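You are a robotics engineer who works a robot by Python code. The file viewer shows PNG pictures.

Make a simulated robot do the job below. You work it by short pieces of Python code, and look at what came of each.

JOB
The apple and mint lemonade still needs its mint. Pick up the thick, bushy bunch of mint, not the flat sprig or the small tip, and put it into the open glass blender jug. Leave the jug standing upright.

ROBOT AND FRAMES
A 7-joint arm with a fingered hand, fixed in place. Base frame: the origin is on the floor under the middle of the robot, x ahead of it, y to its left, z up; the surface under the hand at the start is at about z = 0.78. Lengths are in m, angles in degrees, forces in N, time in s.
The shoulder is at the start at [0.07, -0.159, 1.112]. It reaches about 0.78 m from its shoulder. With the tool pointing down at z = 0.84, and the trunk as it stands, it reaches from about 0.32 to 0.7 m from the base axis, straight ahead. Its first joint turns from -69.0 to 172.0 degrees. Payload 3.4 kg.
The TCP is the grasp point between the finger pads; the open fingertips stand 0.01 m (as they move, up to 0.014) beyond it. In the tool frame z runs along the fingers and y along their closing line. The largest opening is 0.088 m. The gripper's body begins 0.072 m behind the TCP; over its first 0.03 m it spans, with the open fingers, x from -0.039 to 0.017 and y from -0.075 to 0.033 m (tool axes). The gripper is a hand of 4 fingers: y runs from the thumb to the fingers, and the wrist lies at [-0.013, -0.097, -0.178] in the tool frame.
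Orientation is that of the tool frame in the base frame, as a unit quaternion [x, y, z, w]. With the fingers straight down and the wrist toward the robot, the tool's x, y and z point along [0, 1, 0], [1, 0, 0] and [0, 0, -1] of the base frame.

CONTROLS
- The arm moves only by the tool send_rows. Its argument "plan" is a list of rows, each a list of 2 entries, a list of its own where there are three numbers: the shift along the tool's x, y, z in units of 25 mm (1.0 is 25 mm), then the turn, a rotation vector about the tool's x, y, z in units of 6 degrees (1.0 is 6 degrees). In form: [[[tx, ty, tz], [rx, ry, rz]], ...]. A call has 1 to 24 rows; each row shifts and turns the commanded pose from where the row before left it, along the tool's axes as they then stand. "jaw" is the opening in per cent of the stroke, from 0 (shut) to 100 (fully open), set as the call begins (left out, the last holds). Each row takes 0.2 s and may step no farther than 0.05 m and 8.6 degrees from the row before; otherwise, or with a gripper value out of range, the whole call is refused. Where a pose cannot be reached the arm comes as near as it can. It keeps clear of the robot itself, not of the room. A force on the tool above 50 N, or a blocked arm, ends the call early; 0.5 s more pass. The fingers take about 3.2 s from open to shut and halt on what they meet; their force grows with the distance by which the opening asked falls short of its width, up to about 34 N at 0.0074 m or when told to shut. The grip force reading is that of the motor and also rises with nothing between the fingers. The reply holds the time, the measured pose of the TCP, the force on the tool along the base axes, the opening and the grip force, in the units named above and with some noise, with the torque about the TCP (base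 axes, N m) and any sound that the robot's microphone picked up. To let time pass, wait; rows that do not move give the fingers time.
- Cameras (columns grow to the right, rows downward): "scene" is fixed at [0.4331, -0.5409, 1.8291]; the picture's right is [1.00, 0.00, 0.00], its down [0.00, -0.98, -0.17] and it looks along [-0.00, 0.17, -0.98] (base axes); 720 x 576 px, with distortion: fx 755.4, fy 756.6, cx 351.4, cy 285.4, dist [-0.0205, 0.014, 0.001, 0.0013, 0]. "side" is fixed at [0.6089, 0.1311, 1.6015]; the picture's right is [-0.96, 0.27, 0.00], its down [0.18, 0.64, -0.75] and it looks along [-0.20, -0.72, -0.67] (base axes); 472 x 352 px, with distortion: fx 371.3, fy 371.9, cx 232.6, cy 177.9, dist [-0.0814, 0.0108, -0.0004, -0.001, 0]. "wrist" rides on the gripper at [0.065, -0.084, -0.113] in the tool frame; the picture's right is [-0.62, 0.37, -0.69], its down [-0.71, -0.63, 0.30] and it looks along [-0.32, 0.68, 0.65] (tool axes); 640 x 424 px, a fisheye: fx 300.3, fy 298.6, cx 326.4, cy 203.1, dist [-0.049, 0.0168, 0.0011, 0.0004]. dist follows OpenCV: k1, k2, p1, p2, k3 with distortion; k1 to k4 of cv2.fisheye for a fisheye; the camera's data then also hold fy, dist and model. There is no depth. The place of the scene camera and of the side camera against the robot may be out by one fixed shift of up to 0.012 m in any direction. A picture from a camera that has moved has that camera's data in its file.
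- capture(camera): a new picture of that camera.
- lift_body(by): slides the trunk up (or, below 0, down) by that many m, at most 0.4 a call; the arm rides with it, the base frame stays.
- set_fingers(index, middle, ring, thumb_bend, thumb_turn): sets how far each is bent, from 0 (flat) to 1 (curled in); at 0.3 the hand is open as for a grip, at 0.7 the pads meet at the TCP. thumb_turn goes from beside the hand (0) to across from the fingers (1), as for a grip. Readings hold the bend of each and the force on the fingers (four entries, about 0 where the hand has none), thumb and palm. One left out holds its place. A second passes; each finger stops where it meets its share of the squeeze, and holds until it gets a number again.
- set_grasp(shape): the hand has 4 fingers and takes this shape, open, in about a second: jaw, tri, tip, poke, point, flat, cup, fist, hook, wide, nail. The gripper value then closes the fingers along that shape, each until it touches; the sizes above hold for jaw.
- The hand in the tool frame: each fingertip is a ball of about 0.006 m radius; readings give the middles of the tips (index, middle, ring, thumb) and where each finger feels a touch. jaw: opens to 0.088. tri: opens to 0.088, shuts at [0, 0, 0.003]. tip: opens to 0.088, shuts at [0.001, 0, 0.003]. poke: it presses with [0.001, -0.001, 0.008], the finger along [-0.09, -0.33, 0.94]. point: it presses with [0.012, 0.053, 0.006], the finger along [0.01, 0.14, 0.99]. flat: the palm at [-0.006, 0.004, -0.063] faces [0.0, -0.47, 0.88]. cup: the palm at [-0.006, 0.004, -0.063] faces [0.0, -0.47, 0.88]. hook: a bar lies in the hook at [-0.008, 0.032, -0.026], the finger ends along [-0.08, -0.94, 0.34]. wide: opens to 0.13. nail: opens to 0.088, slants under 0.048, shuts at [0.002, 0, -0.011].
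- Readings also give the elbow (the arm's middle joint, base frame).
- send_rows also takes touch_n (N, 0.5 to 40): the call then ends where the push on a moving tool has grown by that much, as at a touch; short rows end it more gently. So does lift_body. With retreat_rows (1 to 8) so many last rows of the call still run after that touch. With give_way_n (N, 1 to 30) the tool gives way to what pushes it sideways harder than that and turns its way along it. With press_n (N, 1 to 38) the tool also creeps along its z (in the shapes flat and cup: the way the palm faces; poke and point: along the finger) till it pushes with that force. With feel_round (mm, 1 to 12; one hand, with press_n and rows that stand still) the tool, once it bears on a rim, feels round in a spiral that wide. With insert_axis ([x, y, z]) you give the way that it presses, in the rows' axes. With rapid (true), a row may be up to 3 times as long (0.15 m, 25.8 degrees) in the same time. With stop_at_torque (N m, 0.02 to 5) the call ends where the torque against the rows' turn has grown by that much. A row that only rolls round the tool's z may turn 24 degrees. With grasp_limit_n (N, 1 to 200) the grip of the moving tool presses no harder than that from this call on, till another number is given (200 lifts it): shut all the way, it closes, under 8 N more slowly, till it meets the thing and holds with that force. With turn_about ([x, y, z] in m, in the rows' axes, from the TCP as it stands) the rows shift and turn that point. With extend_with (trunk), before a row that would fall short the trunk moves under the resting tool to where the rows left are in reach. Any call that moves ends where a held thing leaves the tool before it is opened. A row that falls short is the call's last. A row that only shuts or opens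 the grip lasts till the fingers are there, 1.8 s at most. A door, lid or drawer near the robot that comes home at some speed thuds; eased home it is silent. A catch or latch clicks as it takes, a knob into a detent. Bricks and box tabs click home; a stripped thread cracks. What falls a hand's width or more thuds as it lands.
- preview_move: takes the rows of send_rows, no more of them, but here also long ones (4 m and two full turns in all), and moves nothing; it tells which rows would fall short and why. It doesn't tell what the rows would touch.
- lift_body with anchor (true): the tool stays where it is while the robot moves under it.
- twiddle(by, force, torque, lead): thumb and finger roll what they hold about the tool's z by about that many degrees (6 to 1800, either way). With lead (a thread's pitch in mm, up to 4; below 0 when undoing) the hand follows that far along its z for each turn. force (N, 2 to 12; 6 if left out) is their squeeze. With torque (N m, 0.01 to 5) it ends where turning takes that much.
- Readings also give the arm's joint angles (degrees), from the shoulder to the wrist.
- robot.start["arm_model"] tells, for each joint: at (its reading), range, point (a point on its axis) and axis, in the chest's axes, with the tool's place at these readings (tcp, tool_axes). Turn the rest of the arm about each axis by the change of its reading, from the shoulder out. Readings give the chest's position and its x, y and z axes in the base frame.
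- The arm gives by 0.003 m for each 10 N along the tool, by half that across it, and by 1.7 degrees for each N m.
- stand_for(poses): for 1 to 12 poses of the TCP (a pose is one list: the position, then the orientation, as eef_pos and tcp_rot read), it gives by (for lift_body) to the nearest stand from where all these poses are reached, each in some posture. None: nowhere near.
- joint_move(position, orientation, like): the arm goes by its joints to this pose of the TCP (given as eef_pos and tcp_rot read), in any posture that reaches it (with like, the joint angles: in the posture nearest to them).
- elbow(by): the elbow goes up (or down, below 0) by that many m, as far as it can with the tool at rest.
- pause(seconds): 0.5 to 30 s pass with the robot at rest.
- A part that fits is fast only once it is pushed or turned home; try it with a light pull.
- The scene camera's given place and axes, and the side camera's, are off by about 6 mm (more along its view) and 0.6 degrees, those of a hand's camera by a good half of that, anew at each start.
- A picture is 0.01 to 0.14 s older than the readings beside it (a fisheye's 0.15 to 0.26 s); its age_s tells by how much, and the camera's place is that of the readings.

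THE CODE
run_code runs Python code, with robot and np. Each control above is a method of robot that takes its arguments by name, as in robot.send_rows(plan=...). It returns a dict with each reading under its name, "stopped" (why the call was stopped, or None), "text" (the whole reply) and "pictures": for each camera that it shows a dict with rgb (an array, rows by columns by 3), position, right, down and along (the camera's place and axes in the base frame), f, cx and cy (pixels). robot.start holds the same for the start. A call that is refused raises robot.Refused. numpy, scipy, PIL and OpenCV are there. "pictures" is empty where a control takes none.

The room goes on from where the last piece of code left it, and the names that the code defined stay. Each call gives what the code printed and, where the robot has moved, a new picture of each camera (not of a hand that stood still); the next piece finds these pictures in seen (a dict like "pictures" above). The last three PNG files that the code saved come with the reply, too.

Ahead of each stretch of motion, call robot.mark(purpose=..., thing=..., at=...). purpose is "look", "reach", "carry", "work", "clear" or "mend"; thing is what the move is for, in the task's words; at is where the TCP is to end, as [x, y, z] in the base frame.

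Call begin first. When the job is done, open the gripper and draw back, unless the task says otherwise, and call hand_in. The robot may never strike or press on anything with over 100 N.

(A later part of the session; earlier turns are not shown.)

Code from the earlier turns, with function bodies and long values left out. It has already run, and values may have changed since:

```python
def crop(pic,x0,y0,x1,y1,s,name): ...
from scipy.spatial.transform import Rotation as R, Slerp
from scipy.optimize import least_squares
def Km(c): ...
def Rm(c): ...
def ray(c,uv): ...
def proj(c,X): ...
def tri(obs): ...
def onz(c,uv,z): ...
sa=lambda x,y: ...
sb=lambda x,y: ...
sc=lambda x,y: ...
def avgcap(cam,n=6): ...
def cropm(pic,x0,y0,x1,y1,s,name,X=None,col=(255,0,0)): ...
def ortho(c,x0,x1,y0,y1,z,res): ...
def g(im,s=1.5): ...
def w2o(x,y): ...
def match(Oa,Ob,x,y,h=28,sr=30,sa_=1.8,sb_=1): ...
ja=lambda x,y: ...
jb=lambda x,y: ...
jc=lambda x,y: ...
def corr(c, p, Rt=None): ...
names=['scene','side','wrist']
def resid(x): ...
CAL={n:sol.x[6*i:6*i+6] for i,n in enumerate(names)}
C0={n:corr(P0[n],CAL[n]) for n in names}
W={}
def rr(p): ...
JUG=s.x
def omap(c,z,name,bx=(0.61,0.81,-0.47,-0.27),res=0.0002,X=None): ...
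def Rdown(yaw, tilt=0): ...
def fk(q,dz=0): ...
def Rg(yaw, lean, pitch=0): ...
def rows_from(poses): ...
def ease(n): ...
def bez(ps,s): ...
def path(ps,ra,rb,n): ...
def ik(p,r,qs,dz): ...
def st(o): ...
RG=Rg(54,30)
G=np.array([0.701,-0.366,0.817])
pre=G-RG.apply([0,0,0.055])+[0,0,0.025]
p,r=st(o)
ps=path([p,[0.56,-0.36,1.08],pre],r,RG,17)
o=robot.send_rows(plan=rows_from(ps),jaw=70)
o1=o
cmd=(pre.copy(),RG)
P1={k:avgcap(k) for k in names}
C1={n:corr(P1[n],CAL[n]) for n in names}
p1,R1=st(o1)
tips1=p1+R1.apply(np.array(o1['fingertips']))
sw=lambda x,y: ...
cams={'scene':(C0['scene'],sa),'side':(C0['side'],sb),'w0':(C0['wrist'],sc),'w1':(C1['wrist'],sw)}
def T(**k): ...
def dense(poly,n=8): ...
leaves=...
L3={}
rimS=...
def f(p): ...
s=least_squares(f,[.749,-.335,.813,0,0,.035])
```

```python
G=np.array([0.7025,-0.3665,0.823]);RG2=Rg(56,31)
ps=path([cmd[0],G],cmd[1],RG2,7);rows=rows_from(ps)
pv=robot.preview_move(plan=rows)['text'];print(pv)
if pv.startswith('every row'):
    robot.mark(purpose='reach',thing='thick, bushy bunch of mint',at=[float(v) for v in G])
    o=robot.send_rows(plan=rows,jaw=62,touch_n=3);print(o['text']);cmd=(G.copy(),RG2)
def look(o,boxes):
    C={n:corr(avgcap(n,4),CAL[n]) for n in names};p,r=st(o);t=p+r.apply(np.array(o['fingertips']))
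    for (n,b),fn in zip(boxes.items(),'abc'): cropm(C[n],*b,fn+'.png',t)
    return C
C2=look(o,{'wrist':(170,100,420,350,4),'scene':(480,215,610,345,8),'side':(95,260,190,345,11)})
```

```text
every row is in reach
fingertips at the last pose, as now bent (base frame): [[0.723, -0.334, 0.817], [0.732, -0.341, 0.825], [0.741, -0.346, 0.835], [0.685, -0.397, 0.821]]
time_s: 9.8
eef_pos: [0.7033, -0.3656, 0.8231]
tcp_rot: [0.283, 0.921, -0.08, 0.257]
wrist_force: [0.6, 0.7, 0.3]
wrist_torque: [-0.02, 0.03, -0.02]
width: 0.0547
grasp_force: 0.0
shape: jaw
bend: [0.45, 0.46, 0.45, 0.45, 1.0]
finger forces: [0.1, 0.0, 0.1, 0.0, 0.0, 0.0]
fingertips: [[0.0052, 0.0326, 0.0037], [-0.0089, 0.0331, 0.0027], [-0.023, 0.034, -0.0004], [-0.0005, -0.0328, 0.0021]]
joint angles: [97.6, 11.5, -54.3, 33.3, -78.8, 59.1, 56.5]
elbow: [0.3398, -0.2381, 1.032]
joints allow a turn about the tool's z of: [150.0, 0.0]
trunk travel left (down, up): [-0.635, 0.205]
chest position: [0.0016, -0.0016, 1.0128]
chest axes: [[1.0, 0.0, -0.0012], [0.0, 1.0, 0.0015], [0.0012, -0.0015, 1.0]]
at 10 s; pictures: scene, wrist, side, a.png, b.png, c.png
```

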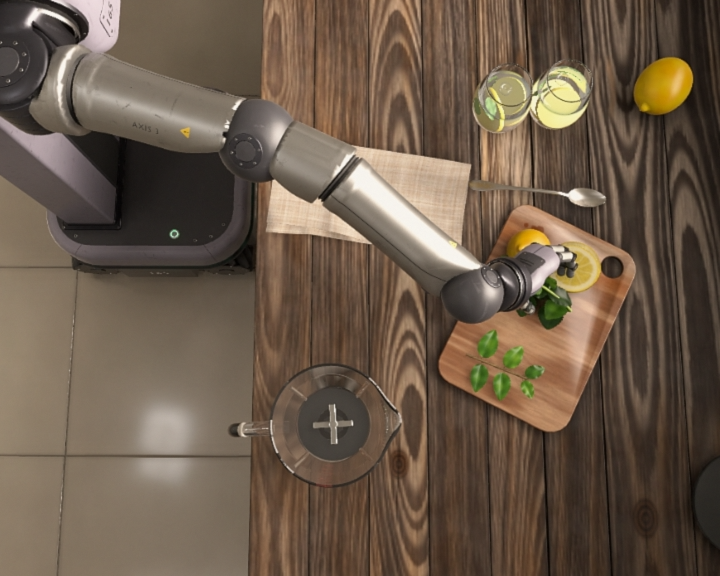

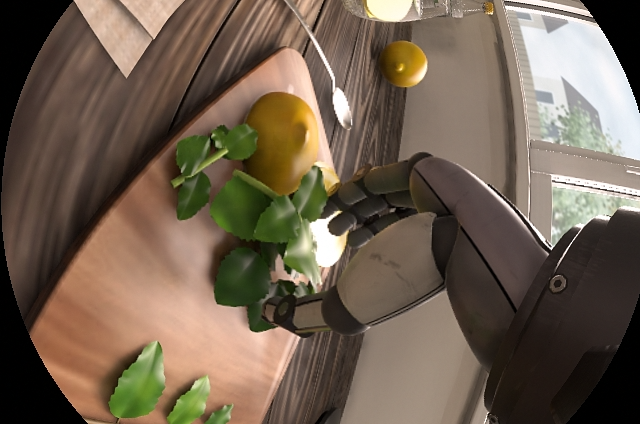

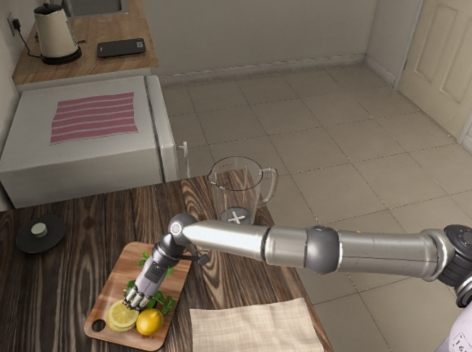

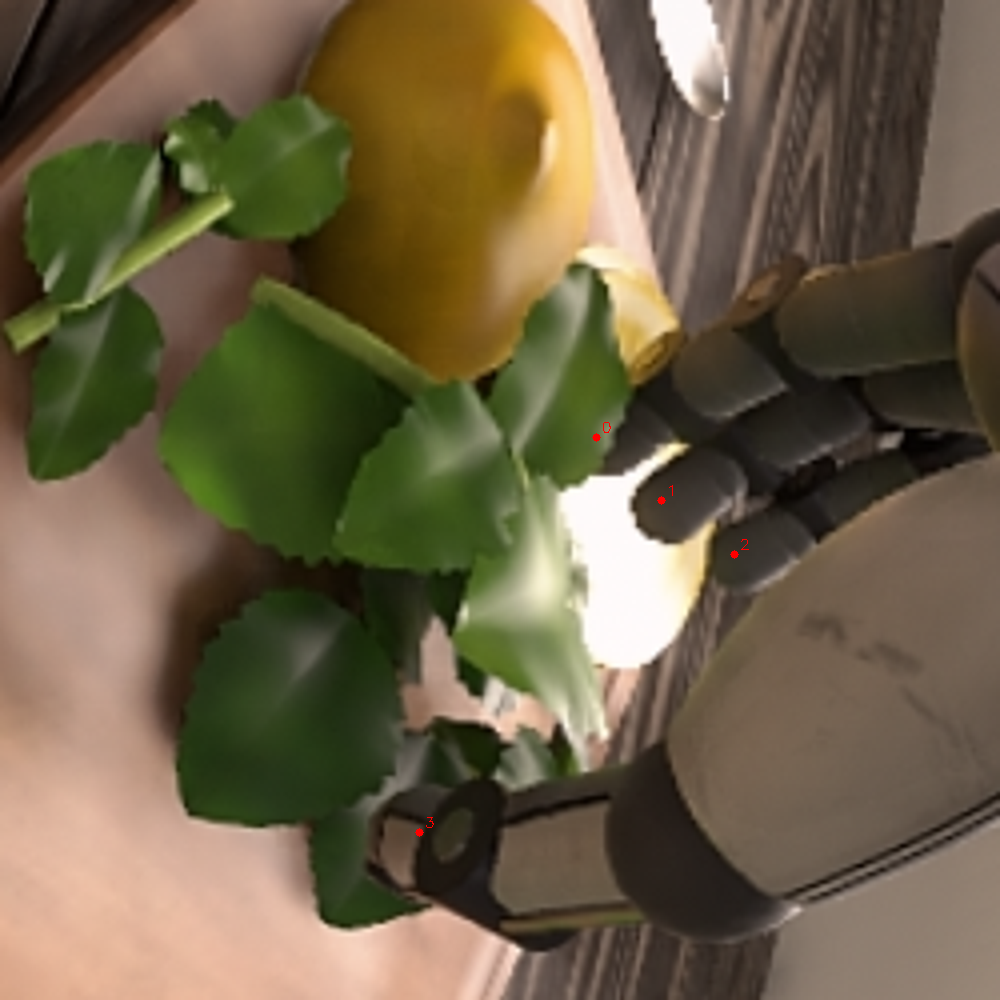

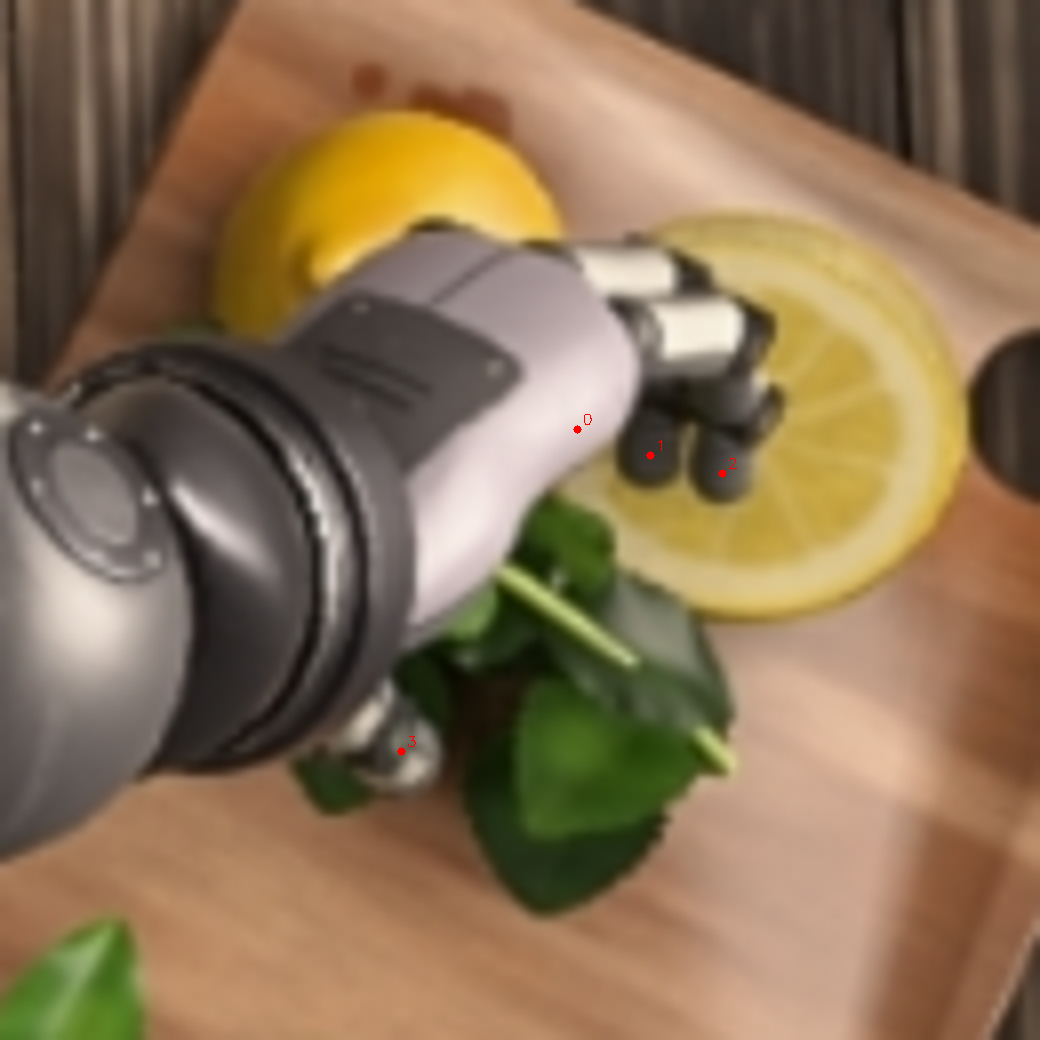

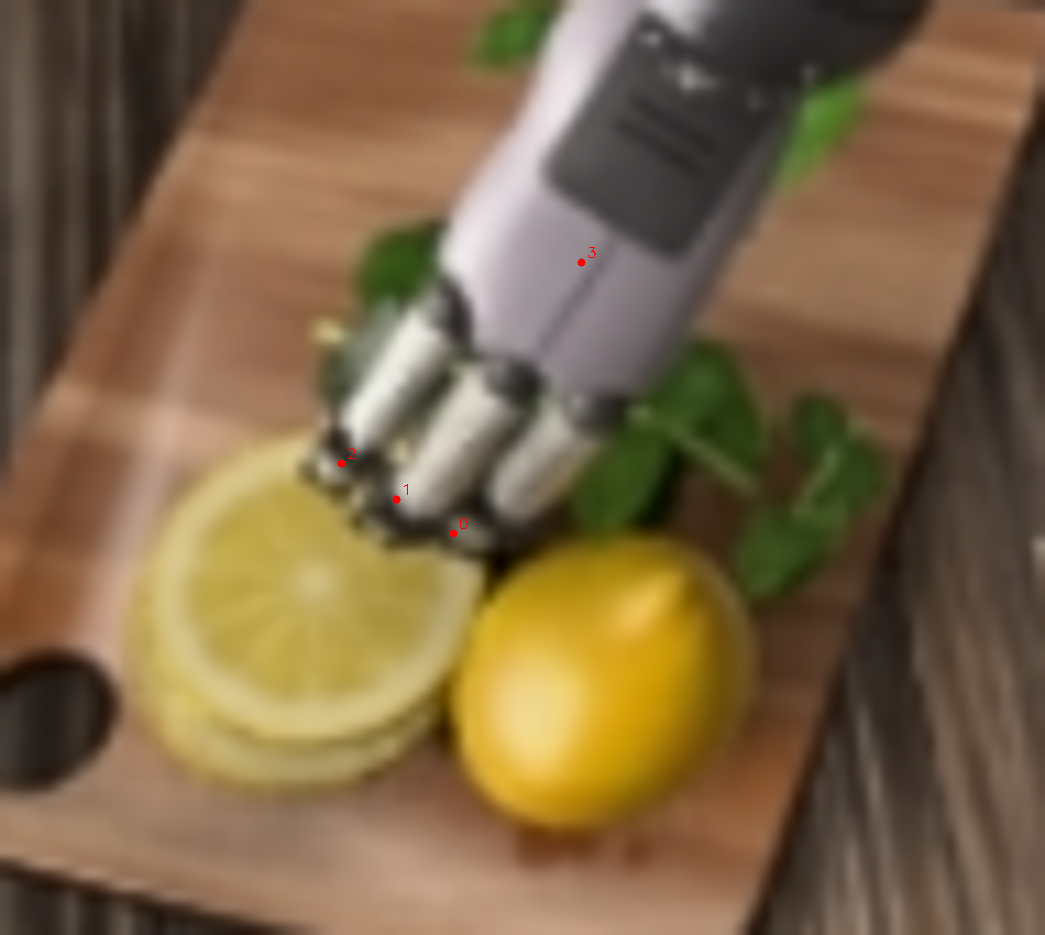

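```python
Z=[[0,0,0],[0,0,0]]
o=robot.send_rows(plan=[Z]*9,jaw=0,grasp_limit_n=6);print(o['text'])
C3=look(o,{'wrist':(170,100,420,350,4),'scene':(480,215,610,345,8),'side':(95,260,190,345,11)})
```

```text
time_s: 13.4
eef_pos: [0.7031, -0.3651, 0.8231]
tcp_rot: [0.283, 0.921, -0.08, 0.257]
wrist_force: [0.6, 0.9, 2.9]
mean force: [-0.06, 0.04, 0.85]
wrist_torque: [0.04, 0.0, -0.02]
width: 0.0143
grasp_force: 4.4
shape: jaw
bend: [0.67, 0.67, 0.7, 0.61, 1.0]
finger forces: [3.4, 1.1, 0.0, 0.1, 2.8, 0.0]
fingertips: [[0.0044, 0.0102, 0.0037], [-0.0088, 0.0095, 0.0029], [-0.0229, 0.0052, -0.0001], [0.0011, -0.0146, 0.0019]]
touch: [[0.0012, 0.0111, 0.0082], [-0.0078, 0.0062, 0.0041], -, [-0.001, -0.0098, 0.0038]]
joint angles: [97.6, 11.5, -54.3, 33.4, -78.7, 59.1, 56.4]
elbow: [0.3406, -0.2373, 1.0323]
joints allow a turn about the tool's z of: [150.0, 0.0]
trunk travel left (down, up): [-0.635, 0.205]
chest position: [0.0012, -0.0014, 1.0129]
chest axes: [[1.0, 0.0, -0.0008], [0.0, 1.0, 0.0012], [0.0008, -0.0012, 1.0]]
at 13 s; pictures: scene, wrist, side, a.png, b.png, c.png
```

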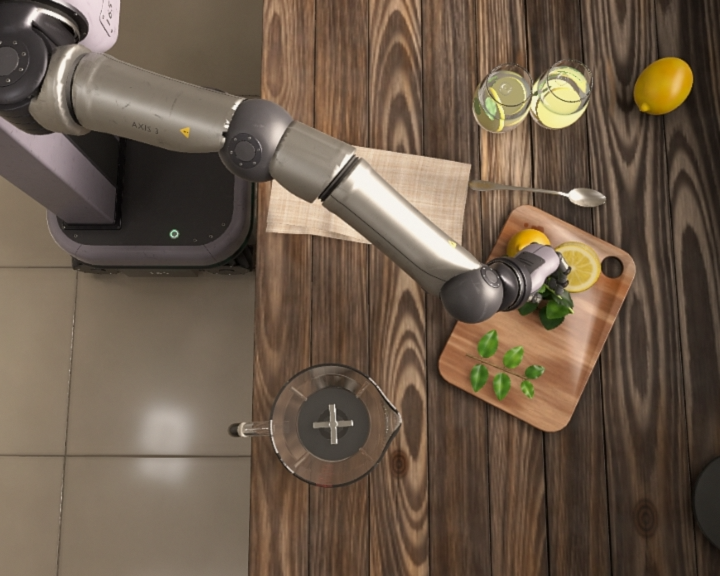

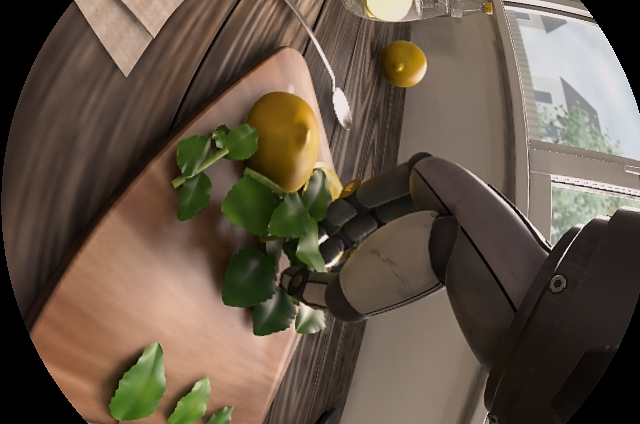

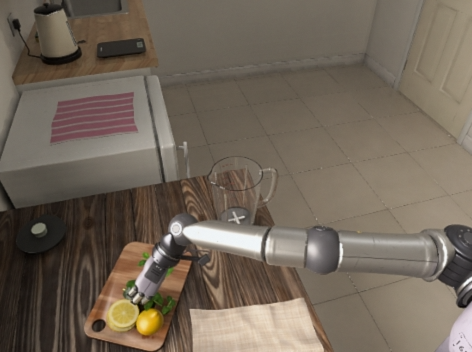

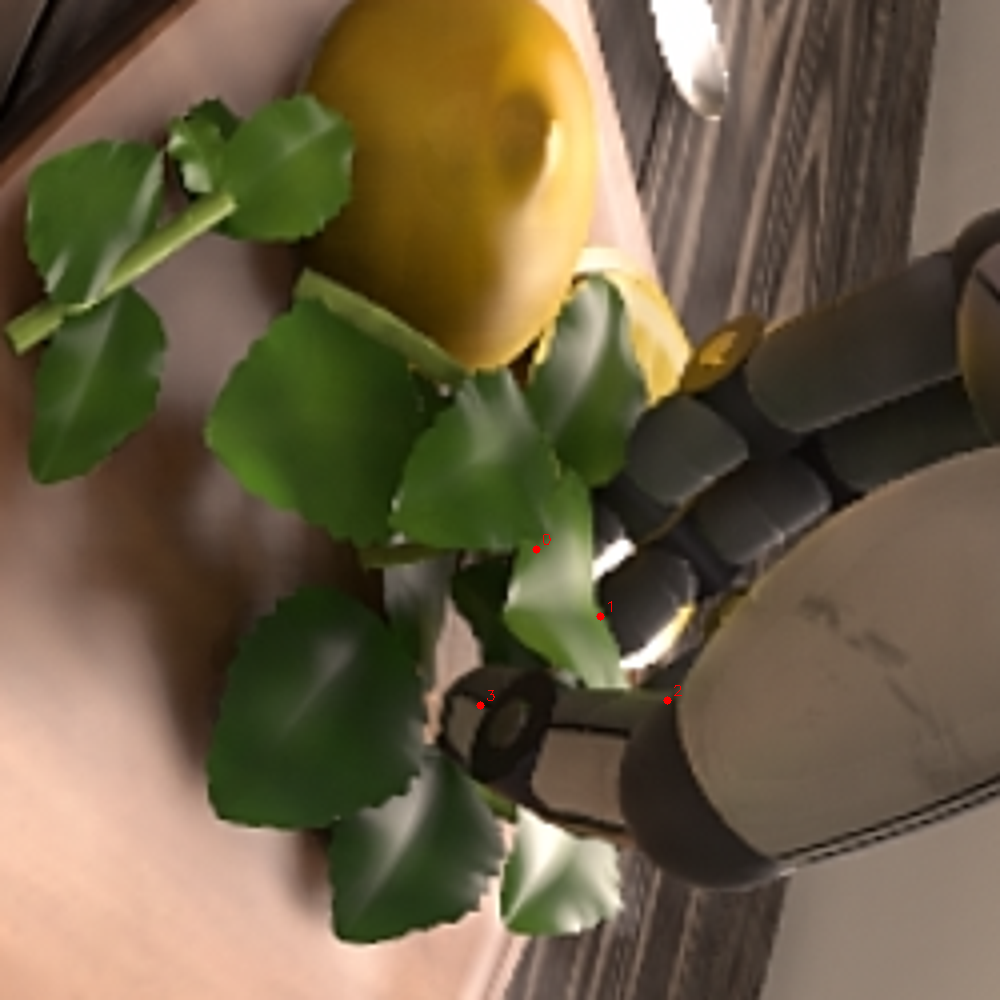

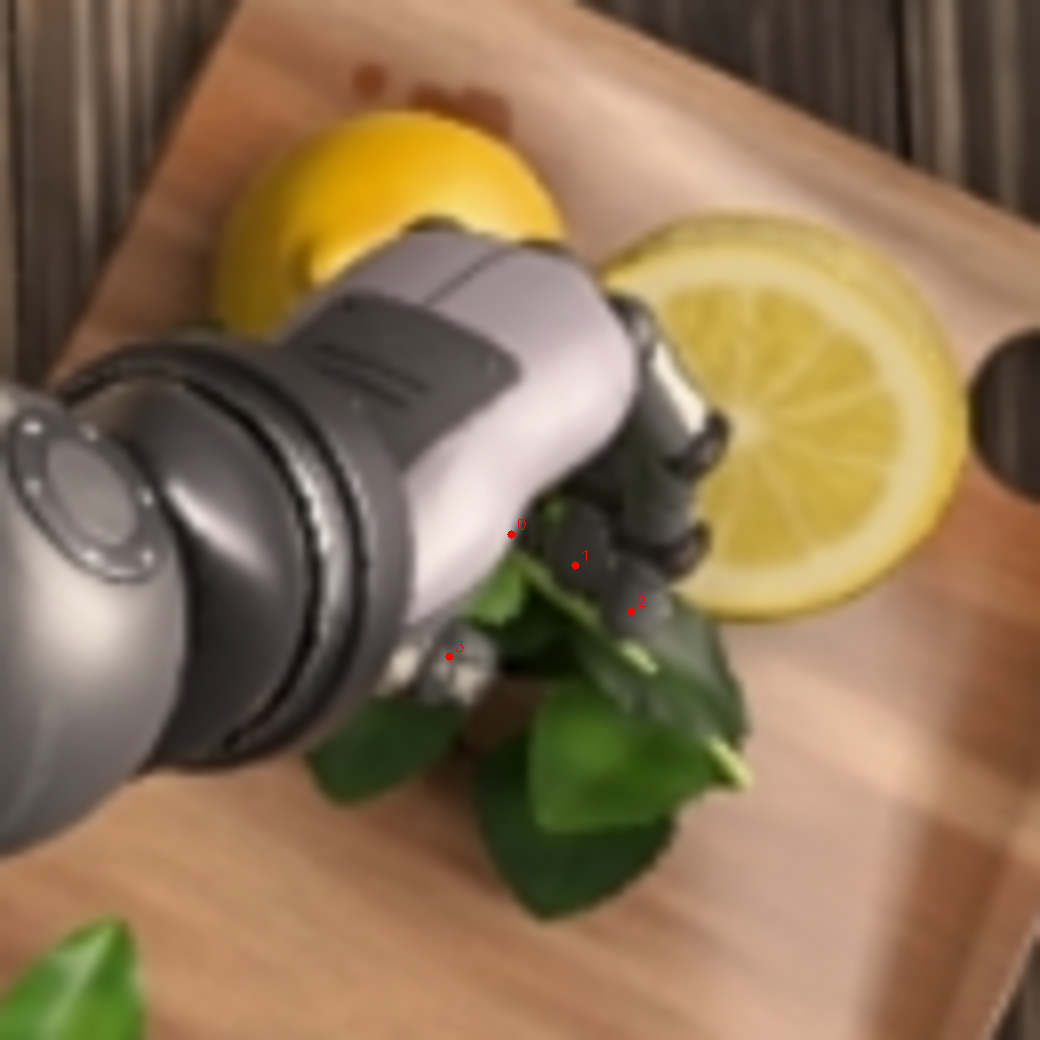

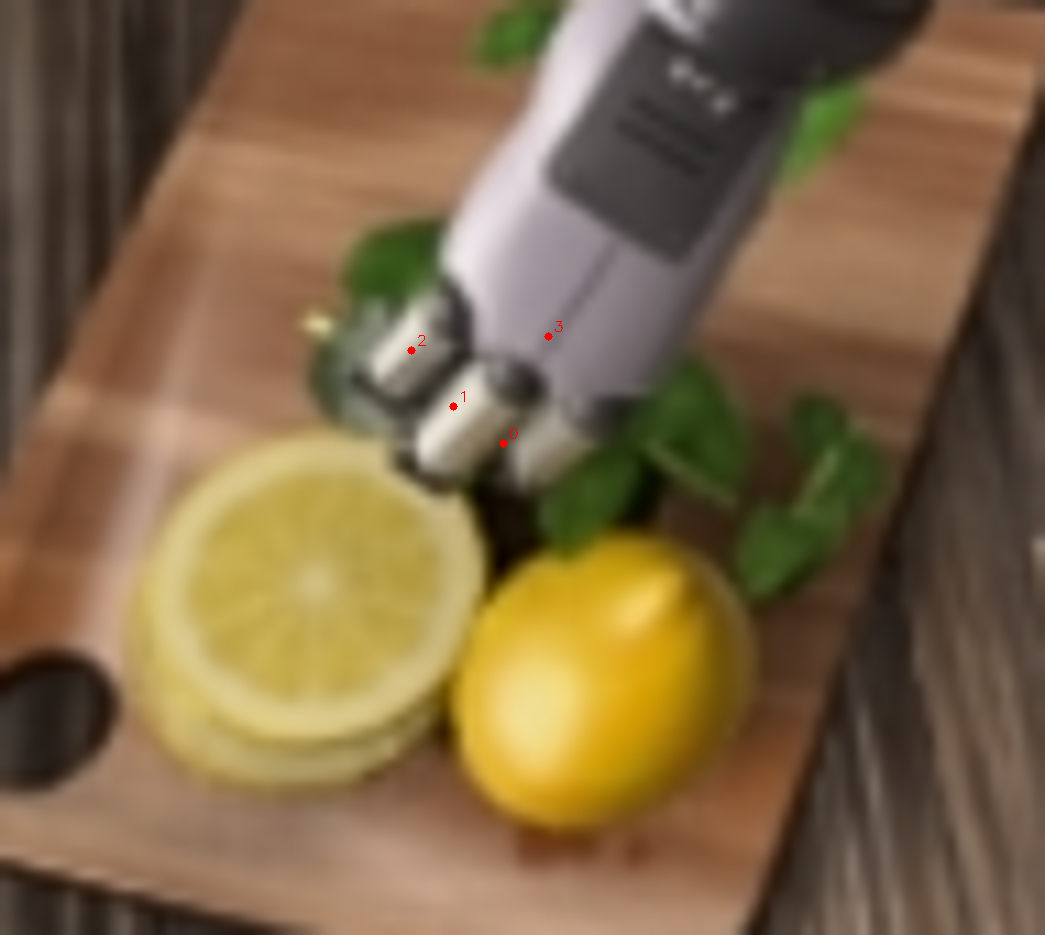

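```python
robot.mark(purpose='carry',thing='thick, bushy bunch of mint',at=[0.422,-0.547,0.95])
up=G+[-0.010,-0.010,0.07]
ps=path([G,G+[-0.003,-0.006,0.018],up],RG2,RG2,9)
o=robot.send_rows(plan=rows_from(ps));print(o['text'],o['stopped']);cmd=(up.copy(),RG2)
C4=look(o,{'wrist':(130,100,380,350,4),'scene':(470,205,610,345,7),'side':(95,240,200,345,9)})
```

```text
time_s: 15.8
eef_pos: [0.6921, -0.3755, 0.8942]
tcp_rot: [0.283, 0.921, -0.08, 0.257]
wrist_force: [0.2, 0.3, 0.3]
wrist_torque: [0.04, 0.02, -0.02]
width: 0.0128
grasp_force: 4.7
shape: jaw
bend: [0.68, 0.67, 0.7, 0.61, 1.0]
finger forces: [1.3, 1.7, 0.0, 0.0, 2.7, 0.0]
fingertips: [[0.0051, 0.0092, 0.0027], [-0.0088, 0.0095, 0.0029], [-0.0229, 0.0052, -0.0001], [0.0011, -0.0146, 0.0019]]
touch: [[0.0039, 0.0067, 0.0009], [-0.0081, 0.0058, 0.0057], -, [-0.0011, -0.0101, 0.0036]]
joint angles: [105.9, 10.6, -58.0, 37.2, -81.9, 65.1, 59.2]
elbow: [0.3347, -0.2348, 1.0712]
joints allow a turn about the tool's z of: [160.0, 0.0]
trunk travel left (down, up): [-0.635, 0.205]
chest position: [0.0015, -0.0015, 1.0128]
chest axes: [[1.0, 0.0, -0.0011], [0.0, 1.0, 0.0014], [0.0011, -0.0014, 1.0]] None
at 16 s; pictures: scene, wrist, side, a.png, b.png, c.png
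```

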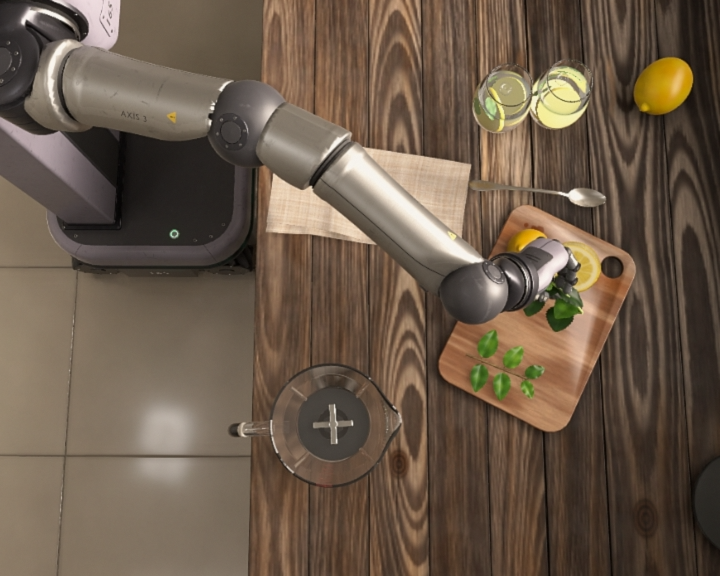

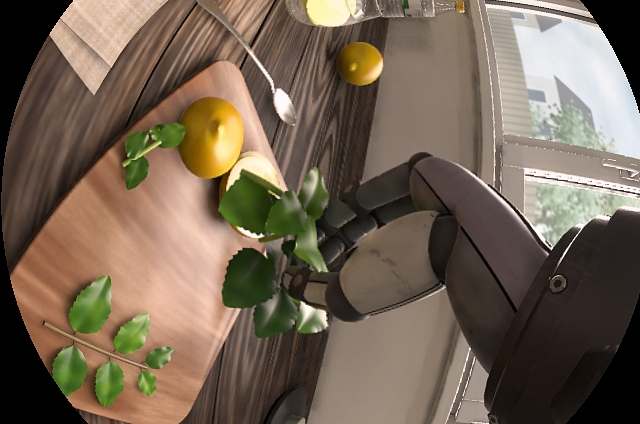

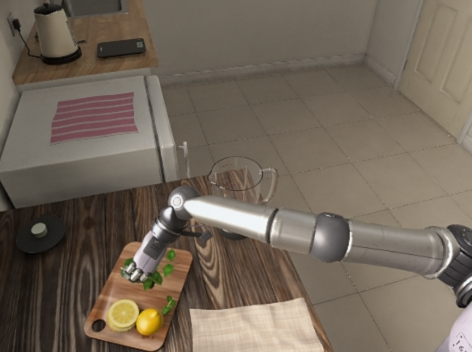

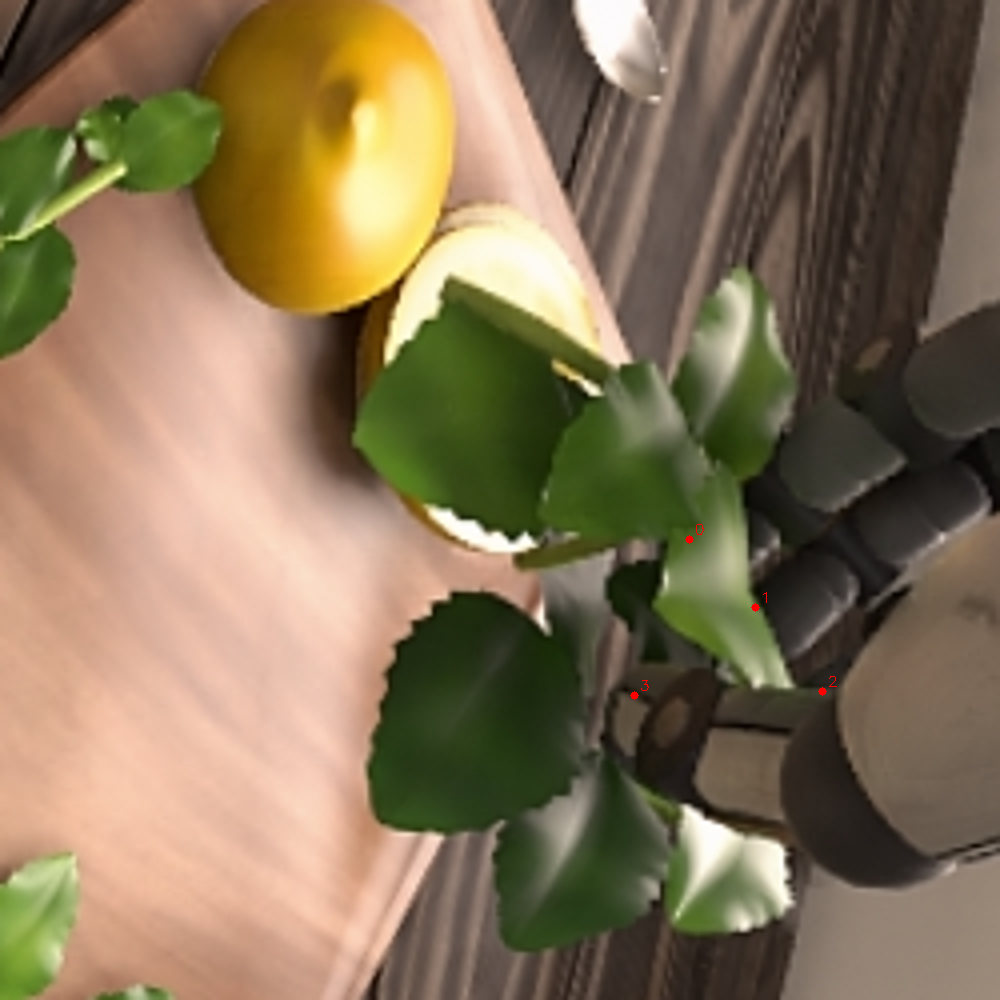

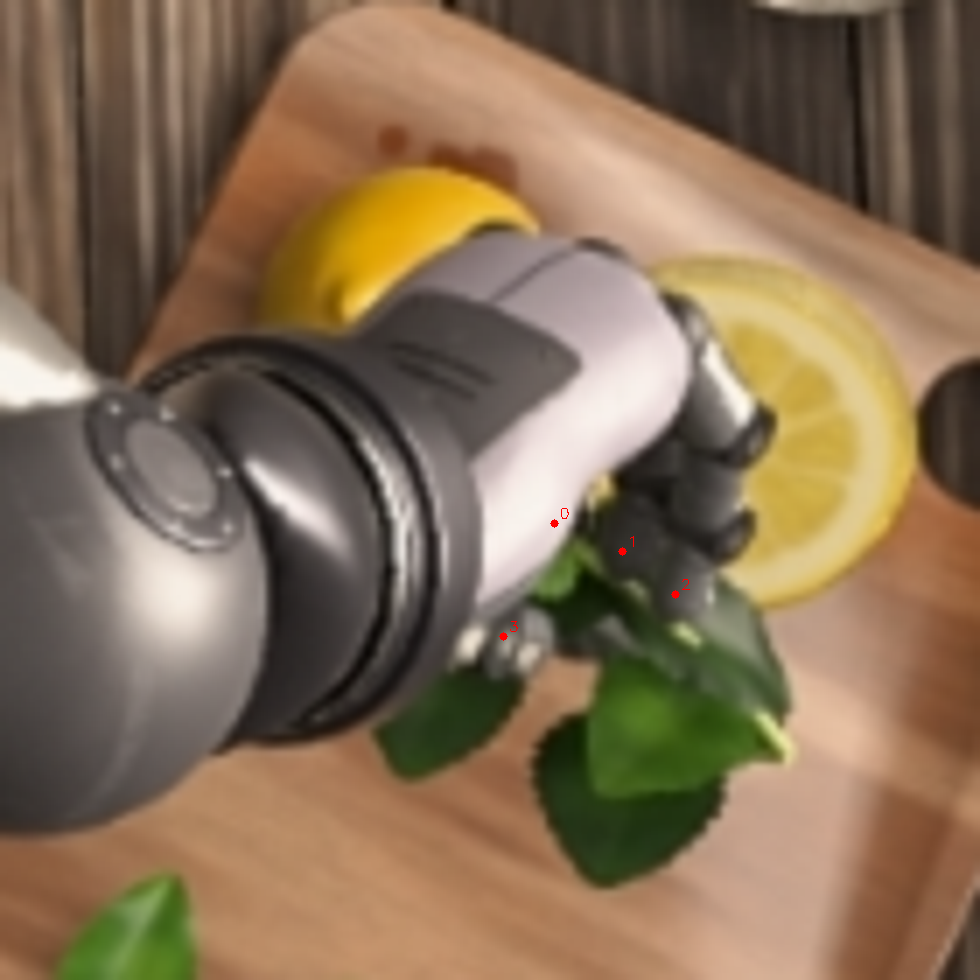

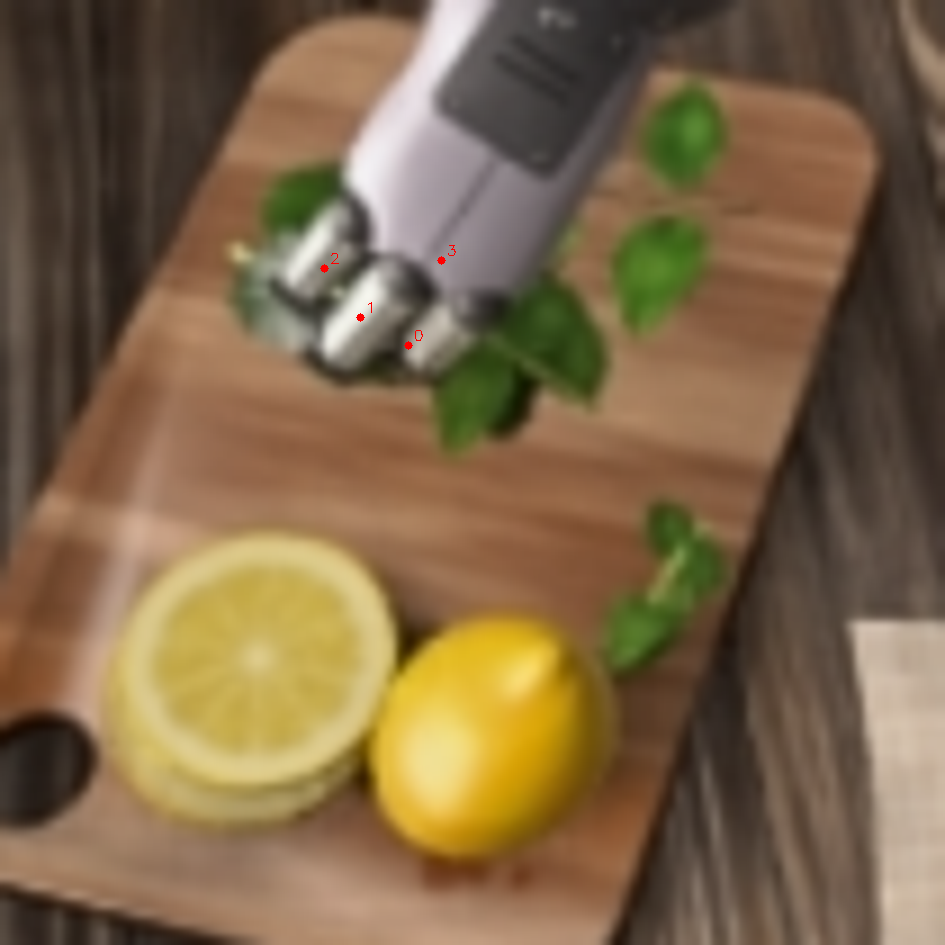

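```python
from scipy.optimize import minimize
o4=o
BW=np.vstack([v[::4] for v in L3.values()]+[[W['stem end R'],W['stem end L'],W['dark1 tip'],W['dark2 tip'],[0.745,-0.383,0.805],[0.738,-0.367,0.808],[0.678,-0.338,0.797],[0.67,-0.345,0.79],[0.72,-0.37,0.79]]])+[0.004,0,0.003]
BT=RG2.inv().apply(BW-[0.7031,-0.3651,0.8231])
cropm(C4['wrist'],180,130,380,360,4,'a.png',st(o4)[0]+st(o4)[1].apply(BT[::2]))
def boxp(x,y,z): return np.array([[a,b,c] for a in x for b in y for c in np.linspace(*z,5)])
def sph(c,r): 
    d=np.random.RandomState(0).randn(120,3);return np.array(c)+r*d/np.linalg.norm(d,axis=1)[:,None]
HT=np.vstack([boxp([-.032,.014],[.03,.05],[-.02,.009]),boxp([-.037,.018],[.03,.054],[-.05,-.02]),boxp([-.039,.02],[.0,.042],[-.072,-.05]),
  boxp([-.009,.009],[-.046,-.03],[-.03,.009]),boxp([-.013,.013],[-.055,-.03],[-.072,-.03]),boxp([-.039,.017],[-.075,.033],[-.102,-.072]),
  sph([-.0126,-.06,-.128],.04),sph([-.0126,-.097,-.178],.04),sph([.065,-.084,-.113],.03)])
def rin(z): return 0.0625-(0.988-z)*0.075
def clear(c,zt,r):
    X=r.apply(np.vstack([BT,HT]))+[c[0],c[1],zt];rad=np.linalg.norm(X[:,:2],axis=1)
    d=np.where(X[:,2]<0.99,rin(X[:,2])-rad,np.hypot(np.maximum(0.0625-rad,0),X[:,2]-0.99))
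    return d[:len(BT)].min(),d[len(BT):].min()
qn=np.array(o4['joint angles'])
for lean,pitch in [(15,0),(0,0),(0,-10),(0,-20),(-10,0),(-10,-10),(-20,0),(-20,-10),(-30,0),(-30,-10)]:
    out=[]
    for zt in [0.96,0.945,0.93]:
        r=Rg(0,lean,pitch);s=minimize(lambda c:-min(clear(c/100,zt,r)),[0.1,0.1],method='Nelder-Mead',options=dict(initial_simplex=[[0,0],[1,0],[0,1]],fatol=1e-6))
        out.append((zt,(s.x/100).round(3).tolist(),np.round(clear(s.x/100,zt,r),4).tolist()))
    print(lean,pitch,out)
    for yaw in [-20,10,40]:
        q=qn
        for p,rr_ in path([cmd[0],[0.62,-0.42,1.1],[0.4216,-0.547,1.06]],cmd[1],Rg(yaw,lean,pitch),6): q,e=ik(p,rr_,q,-0.1)
        print('    ',yaw,q.round(),round(e,1),fk(q,-0.1)[2][3])
```

```text
15 0 [(0.96, [-0.001, 0.002], [0.0058, 0.0022]), (0.945, [-0.001, 0.001], [0.0055, 0.0008]), (0.93, [-0.001, 0.001], [0.0044, -0.0007])]
     -20 [ 130.    2.  -89.   79. -101.   67.  108.] 0.0 [ 0.2833 -0.1976  1.1914]
     10 [136.  12. -85.  70. -99.  80.  81.] 0.0 [ 0.257  -0.2454  1.2038]
     40 [ 137.   26.  -81.   50. -101.   98.   65.] 0.0 [ 0.2349 -0.3087  1.184 ]
0 0 [(0.96, [-0.002, 0.008], [0.0021, 0.0021]), (0.945, [-0.002, 0.008], [0.001, 0.001]), (0.93, [-0.002, 0.008], [-0.0001, -0.0001])]
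     -20 [ 133.   11.  -87.   70. -101.   77.  115.] 0.0 [ 0.2654 -0.2413  1.197 ]
     10 [ 136.   25.  -83.   51. -101.   93.   97.] 0.0 [ 0.2415 -0.3008  1.1841]
     40 [ 131.   46.  -75.   11. -101.  110.   92.] 4.3 [ 0.2056 -0.3794  1.1221]
0 -10 [(0.96, [-0.008, 0.007], [0.003, 0.003]), (0.945, [-0.008, 0.007], [0.0012, 0.0012]), (0.93, [-0.008, 0.007], [0.0001, 0.0001])]
     -20 [ 130.   17.  -90.   56. -107.   85.  125.] 0.0 [ 0.2685 -0.2659  1.1802]
     10 [ 132.   28.  -85.   39. -106.   97.  104.] 0.0 [ 0.246  -0.3134  1.1679]
     40 [ 130.   42.  -78.   11. -106.  110.   91.] 4.9 [ 0.2169 -0.3684  1.1287]
0 -20 [(0.96, [-0.01, 0.01], [-0.0013, -0.0013]), (0.945, [-0.01, 0.01], [-0.0024, -0.0024]), (0.93, [-0.01, 0.01], [-0.0035, -0.0035])]
     -20 [ 127.   25.  -91.   36. -111.   95.  135.] 0.0 [ 0.2603 -0.3045  1.1593]
     10 [ 128.   39.  -86.   12. -109.  105.  119.] 0.2 [ 0.2283 -0.3566  1.1343]
     40 [ 128.   39.  -82.   11. -110.  110.   91.] 5.7 [ 0.2291 -0.357   1.1326]
-10 0 [(0.96, [-0.003, 0.011], [0.0025, 0.0025]), (0.945, [-0.002, 0.012], [0.001, 0.001]), (0.93, [-0.002, 0.012], [-0.0001, -0.0001])]
     -20 [ 135.   18.  -86.   64. -100.   83.  121.] 0.0 [ 0.2523 -0.2703  1.1953]
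     10 [ 134.   36.  -81.   33. -101.  101.  110.] 0.0 [ 0.2233 -0.3452  1.1568]
     40 [ 131.   47.  -69.   11. -106.  112.   97.] 14.8 [ 0.2062 -0.3808  1.1184]
-10 -10 [(0.96, [-0.008, 0.012], [0.0016, 0.0016]), (0.945, [-0.008, 0.012], [-0.0001, -0.0001]), (0.93, [-0.008, 0.012], [-0.0012, -0.0012])]
     -20 [ 132.   23.  -87.   49. -105.   91.  131.] 0.0 [ 0.2529 -0.2957  1.1763]
     10 [ 130.   44.  -80.   11. -104.  105.  123.] 2.2 [ 0.2119 -0.3727  1.1271]
     40 [ 130.   43.  -74.   11. -109.  112.   97.] 14.9 [ 0.2171 -0.3701  1.1252]
-20 0 [(0.96, [-0.005, 0.014], [0.0017, 0.0017]), (0.945, [-0.005, 0.014], [-0.0001, -0.0001]), (0.93, [0.011, 0.021], [-0.0091, -0.0135])]
     -20 [137.  24. -84.  58. -98.  88. 127.] 0.0 [ 0.2387 -0.2982  1.1891]
     10 [131.  49. -74.  11. -99. 106. 126.] 4.3 [ 0.1976 -0.3875  1.1148]
     40 [ 131.   48.  -63.   11. -110.  115.  103.] 25.5 [ 0.2063 -0.3829  1.1136]
-20 -10 [(0.96, [-0.007, 0.015], [-0.0013, -0.0013]), (0.945, [-0.007, 0.015], [-0.0024, -0.0024]), (0.93, [-0.007, 0.015], [-0.0035, -0.0035])]
     -20 [ 133.   30.  -85.   42. -103.   95.  139.] 0.0 [ 0.2367 -0.3241  1.1673]
     10 [ 130.   46.  -76.   11. -104.  108.  128.] 10.0 [ 0.2068 -0.3792  1.1208]
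     40 [ 130.   44.  -67.   11. -115.  115.  102.] 25.2 [ 0.2167 -0.3727  1.1208]
-30 0 [(0.96, [-0.006, 0.016], [-0.0008, -0.0008]), (0.945, [0.011, 0.026], [-0.0096, -0.0151]), (0.93, [0.011, 0.029], [-0.014, -0.018])]
     -20 [138.  30. -81.  52. -96.  93. 133.] 0.0 [ 0.2253 -0.3242  1.1786]
     10 [131.  51. -69.  11. -99. 109. 132.] 12.3 [ 0.1935 -0.3932  1.1064]
     40 [ 134.   51.  -28.   12. -144.  115.  111.] 36.3 [ 0.2057 -0.3857  1.1079]
-30 -10 [(0.96, [-0.007, 0.016], [-0.0032, -0.0032]), (0.945, [-0.003, 0.021], [-0.0047, -0.0047]), (0.93, [0.006, 0.025], [-0.0103, -0.0123])]
     -20 [ 134.   37.  -82.   34. -100.   99.  146.] 0.0 [ 0.2204 -0.3501  1.1533]
     10 [ 130.   48.  -71.   11. -104.  110.  134.] 17.6 [ 0.2016 -0.3859  1.1131]
     40 [ 133.   48.  -30.   12. -151.  115.  112.] 35.8 [ 0.2154 -0.376   1.1158]
at 16 s; pictures: a.png
```

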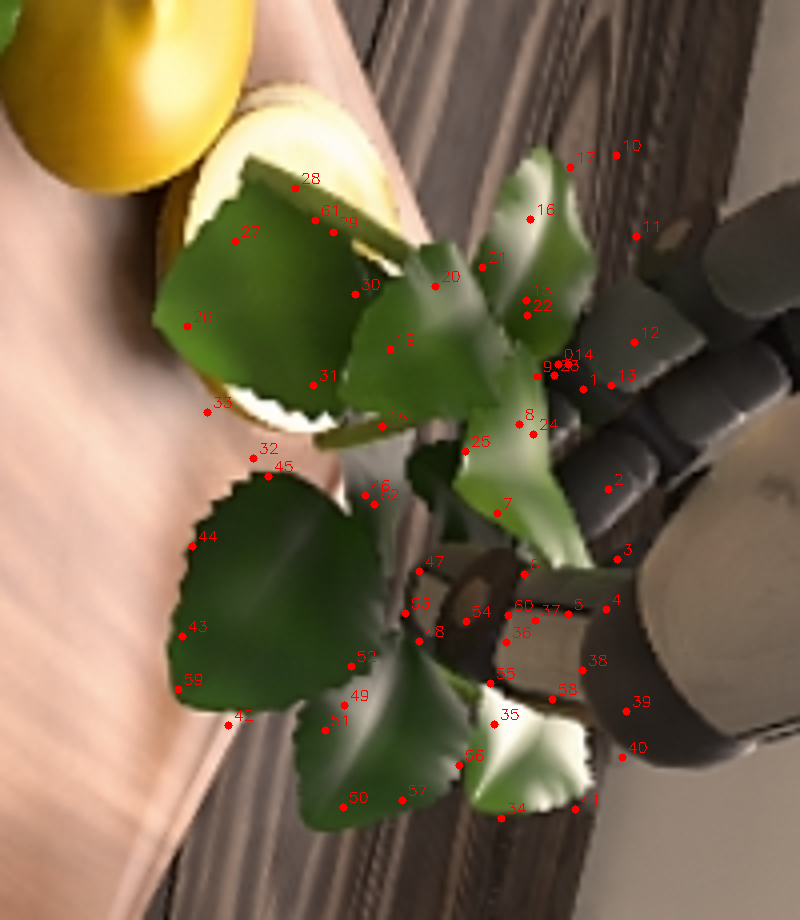

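```python
p2=np.array([0.7033,-0.3656,0.8231])
for nm,a,b in [('ring pip',(742,325),(325,468)),('mid pip',(678,272),(405,520)),('ring mcp',(620,335),(445,320))]:
    X,e=tri([(C2['scene'],np.array([480+a[0]/8-.5,215+a[1]/8-.5])),(C2['side'],np.array([95+b[0]/11-.5,260+b[1]/11-.5]))]);print(nm,RG2.inv().apply(X-p2),e)
RJ=Rg(15,4,-4)
Xb=RJ.apply(BT);s=minimize(lambda c:np.linalg.norm(Xb[:,:2]-c,axis=1).max(),[0,0],method='Nelder-Mead',options=dict(initial_simplex=[[0,0],[.01,0],[0,.01]],fatol=1e-6,xatol=1e-5));print('bunch circle',s.x,s.fun,Xb[:,2].min(),Xb[:,2].max())
above=np.array([JUG[0]-0.003,JUG[1]+0.003,1.062])
ps=path([cmd[0],cmd[0]+[-0.03,-0.015,0.14],above+[0.07,0.045,0.065],above],cmd[1],RJ,20)
def jugd(X):
    rad=np.linalg.norm(X[:,:2]-JUG[:2],axis=1);return np.hypot(np.maximum(rad-0.08,0),np.maximum(X[:,2]-0.993,0)).min()
q=qn
for p,r in ps:
    q,e=ik(p,r,q,-0.1);js=fk(q,-0.1)[2]
    print(p,'bunch %.3f hand %.3f forearm %.3f'%(jugd(p+r.apply(BT)),jugd(p+r.apply(HT)),jugd(np.linspace(js[3],js[5],12))-0.05),q.round(),round(e,1))
inj=np.r_[above[:2],0.945]
print(robot.preview_move(plan=rows_from(ps+path([above,inj],RJ,RJ,4)[1:]))['text'])
rows=rows_from(ps);print(max(np.linalg.norm(r_[0]) for r_ in rows)*.025)
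```

```text
ring pip [-0.0268  0.048  -0.0319] [array([1.2, 0.1]), array([0.7, 0. ])]
mid pip [-0.0105  0.0507 -0.0341] [array([-1. , -0.1]), array([-0.6, -0. ])]
ring mcp [-0.0254  0.0246 -0.0679] [array([0.7, 0.1]), array([0.4, 0. ])]
bunch circle [-0.0064  0.0004] 0.04973055377191671 -0.04492462555867128 0.027562816075145154
[ 0.6925 -0.3765  0.893 ] bunch 0.203 hand 0.096 forearm 0.082 [105.  12. -58.  34. -82.  65.  61.] 0.0
[ 0.6903 -0.3776  0.9023] bunch 0.201 hand 0.099 forearm 0.086 [106.  12. -59.  35. -83.  66.  62.] 0.0
[ 0.6865 -0.3797  0.9149] bunch 0.196 hand 0.099 forearm 0.091 [107.  12. -60.  35. -84.  67.  64.] 0.0
[ 0.6808 -0.3829  0.9304] bunch 0.189 hand 0.097 forearm 0.098 [109.  11. -61.  36. -85.  68.  67.] 0.0
[ 0.6726 -0.3875  0.9479] bunch 0.179 hand 0.092 forearm 0.106 [111.  11. -62.  38. -86.  70.  70.] 0.0
[ 0.6617 -0.3939  0.9667] bunch 0.166 hand 0.091 forearm 0.116 [114.  11. -63.  39. -87.  72.  72.] 0.0
[ 0.6481 -0.402   0.9861] bunch 0.150 hand 0.093 forearm 0.127 [116.  11. -65.  40. -89.  74.  75.] 0.0
[ 0.6317 -0.4118  1.0053] bunch 0.130 hand 0.098 forearm 0.139 [119.  11. -67.  42. -90.  76.  77.] 0.0
[ 0.613  -0.4231  1.0235] bunch 0.108 hand 0.104 forearm 0.152 [122.  11. -69.  43. -92.  79.  80.] 0.0
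[ 0.5924 -0.4356  1.04  ] bunch 0.087 hand 0.085 forearm 0.164 [124.  12. -71.  44. -93.  81.  82.] 0.0
[ 0.5706 -0.449   1.0544] bunch 0.067 hand 0.072 forearm 0.174 [127.  13. -73.  45. -95.  84.  84.] 0.0
[ 0.5482 -0.4628  1.066 ] bunch 0.054 hand 0.067 forearm 0.184 [129.  14. -74.  46. -96.  86.  86.] 0.0
[ 0.526  -0.4765  1.0747] bunch 0.043 hand 0.071 forearm 0.190 [130.  15. -76.  46. -98.  88.  87.] 0.0
[ 0.5048 -0.4897  1.0803] bunch 0.044 hand 0.077 forearm 0.195 [132.  17. -78.  47. -99.  90.  89.] 0.0
[ 0.4853 -0.5019  1.0828] bunch 0.046 hand 0.080 forearm 0.198 [ 133.   18.  -80.   47. -100.   91.   90.] 0.0
[ 0.4678 -0.5129  1.0826] bunch 0.046 hand 0.078 forearm 0.199 [ 134.   19.  -81.   48. -101.   92.   90.] 0.0
[ 0.4528 -0.5223  1.0801] bunch 0.043 hand 0.075 forearm 0.199 [ 135.   21.  -82.   48. -102.   93.   91.] 0.0
[ 0.4404 -0.5302  1.076 ] bunch 0.038 hand 0.070 forearm 0.197 [ 135.   21.  -83.   49. -103.   94.   91.] 0.0
[ 0.4306 -0.5364  1.071 ] bunch 0.033 hand 0.065 forearm 0.195 [ 135.   22.  -84.   50. -103.   94.   91.] 0.0
[ 0.4234 -0.541   1.0661] bunch 0.028 hand 0.060 forearm 0.192 [ 135.   23.  -84.   51. -104.   94.   92.] 0.0
[ 0.4186 -0.5441  1.062 ] bunch 0.024 hand 0.056 forearm 0.190 [ 135.   23.  -84.   51. -104.   94.   92.] 0.0
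every row is in reach
fingertips at the last pose, as now bent (base frame): [[0.427, -0.536, 0.941], [0.431, -0.549, 0.942], [0.43, -0.564, 0.946], [0.405, -0.547, 0.944]]
0.029378027516091577
at 16 s; pictures: scene, wrist, side
```

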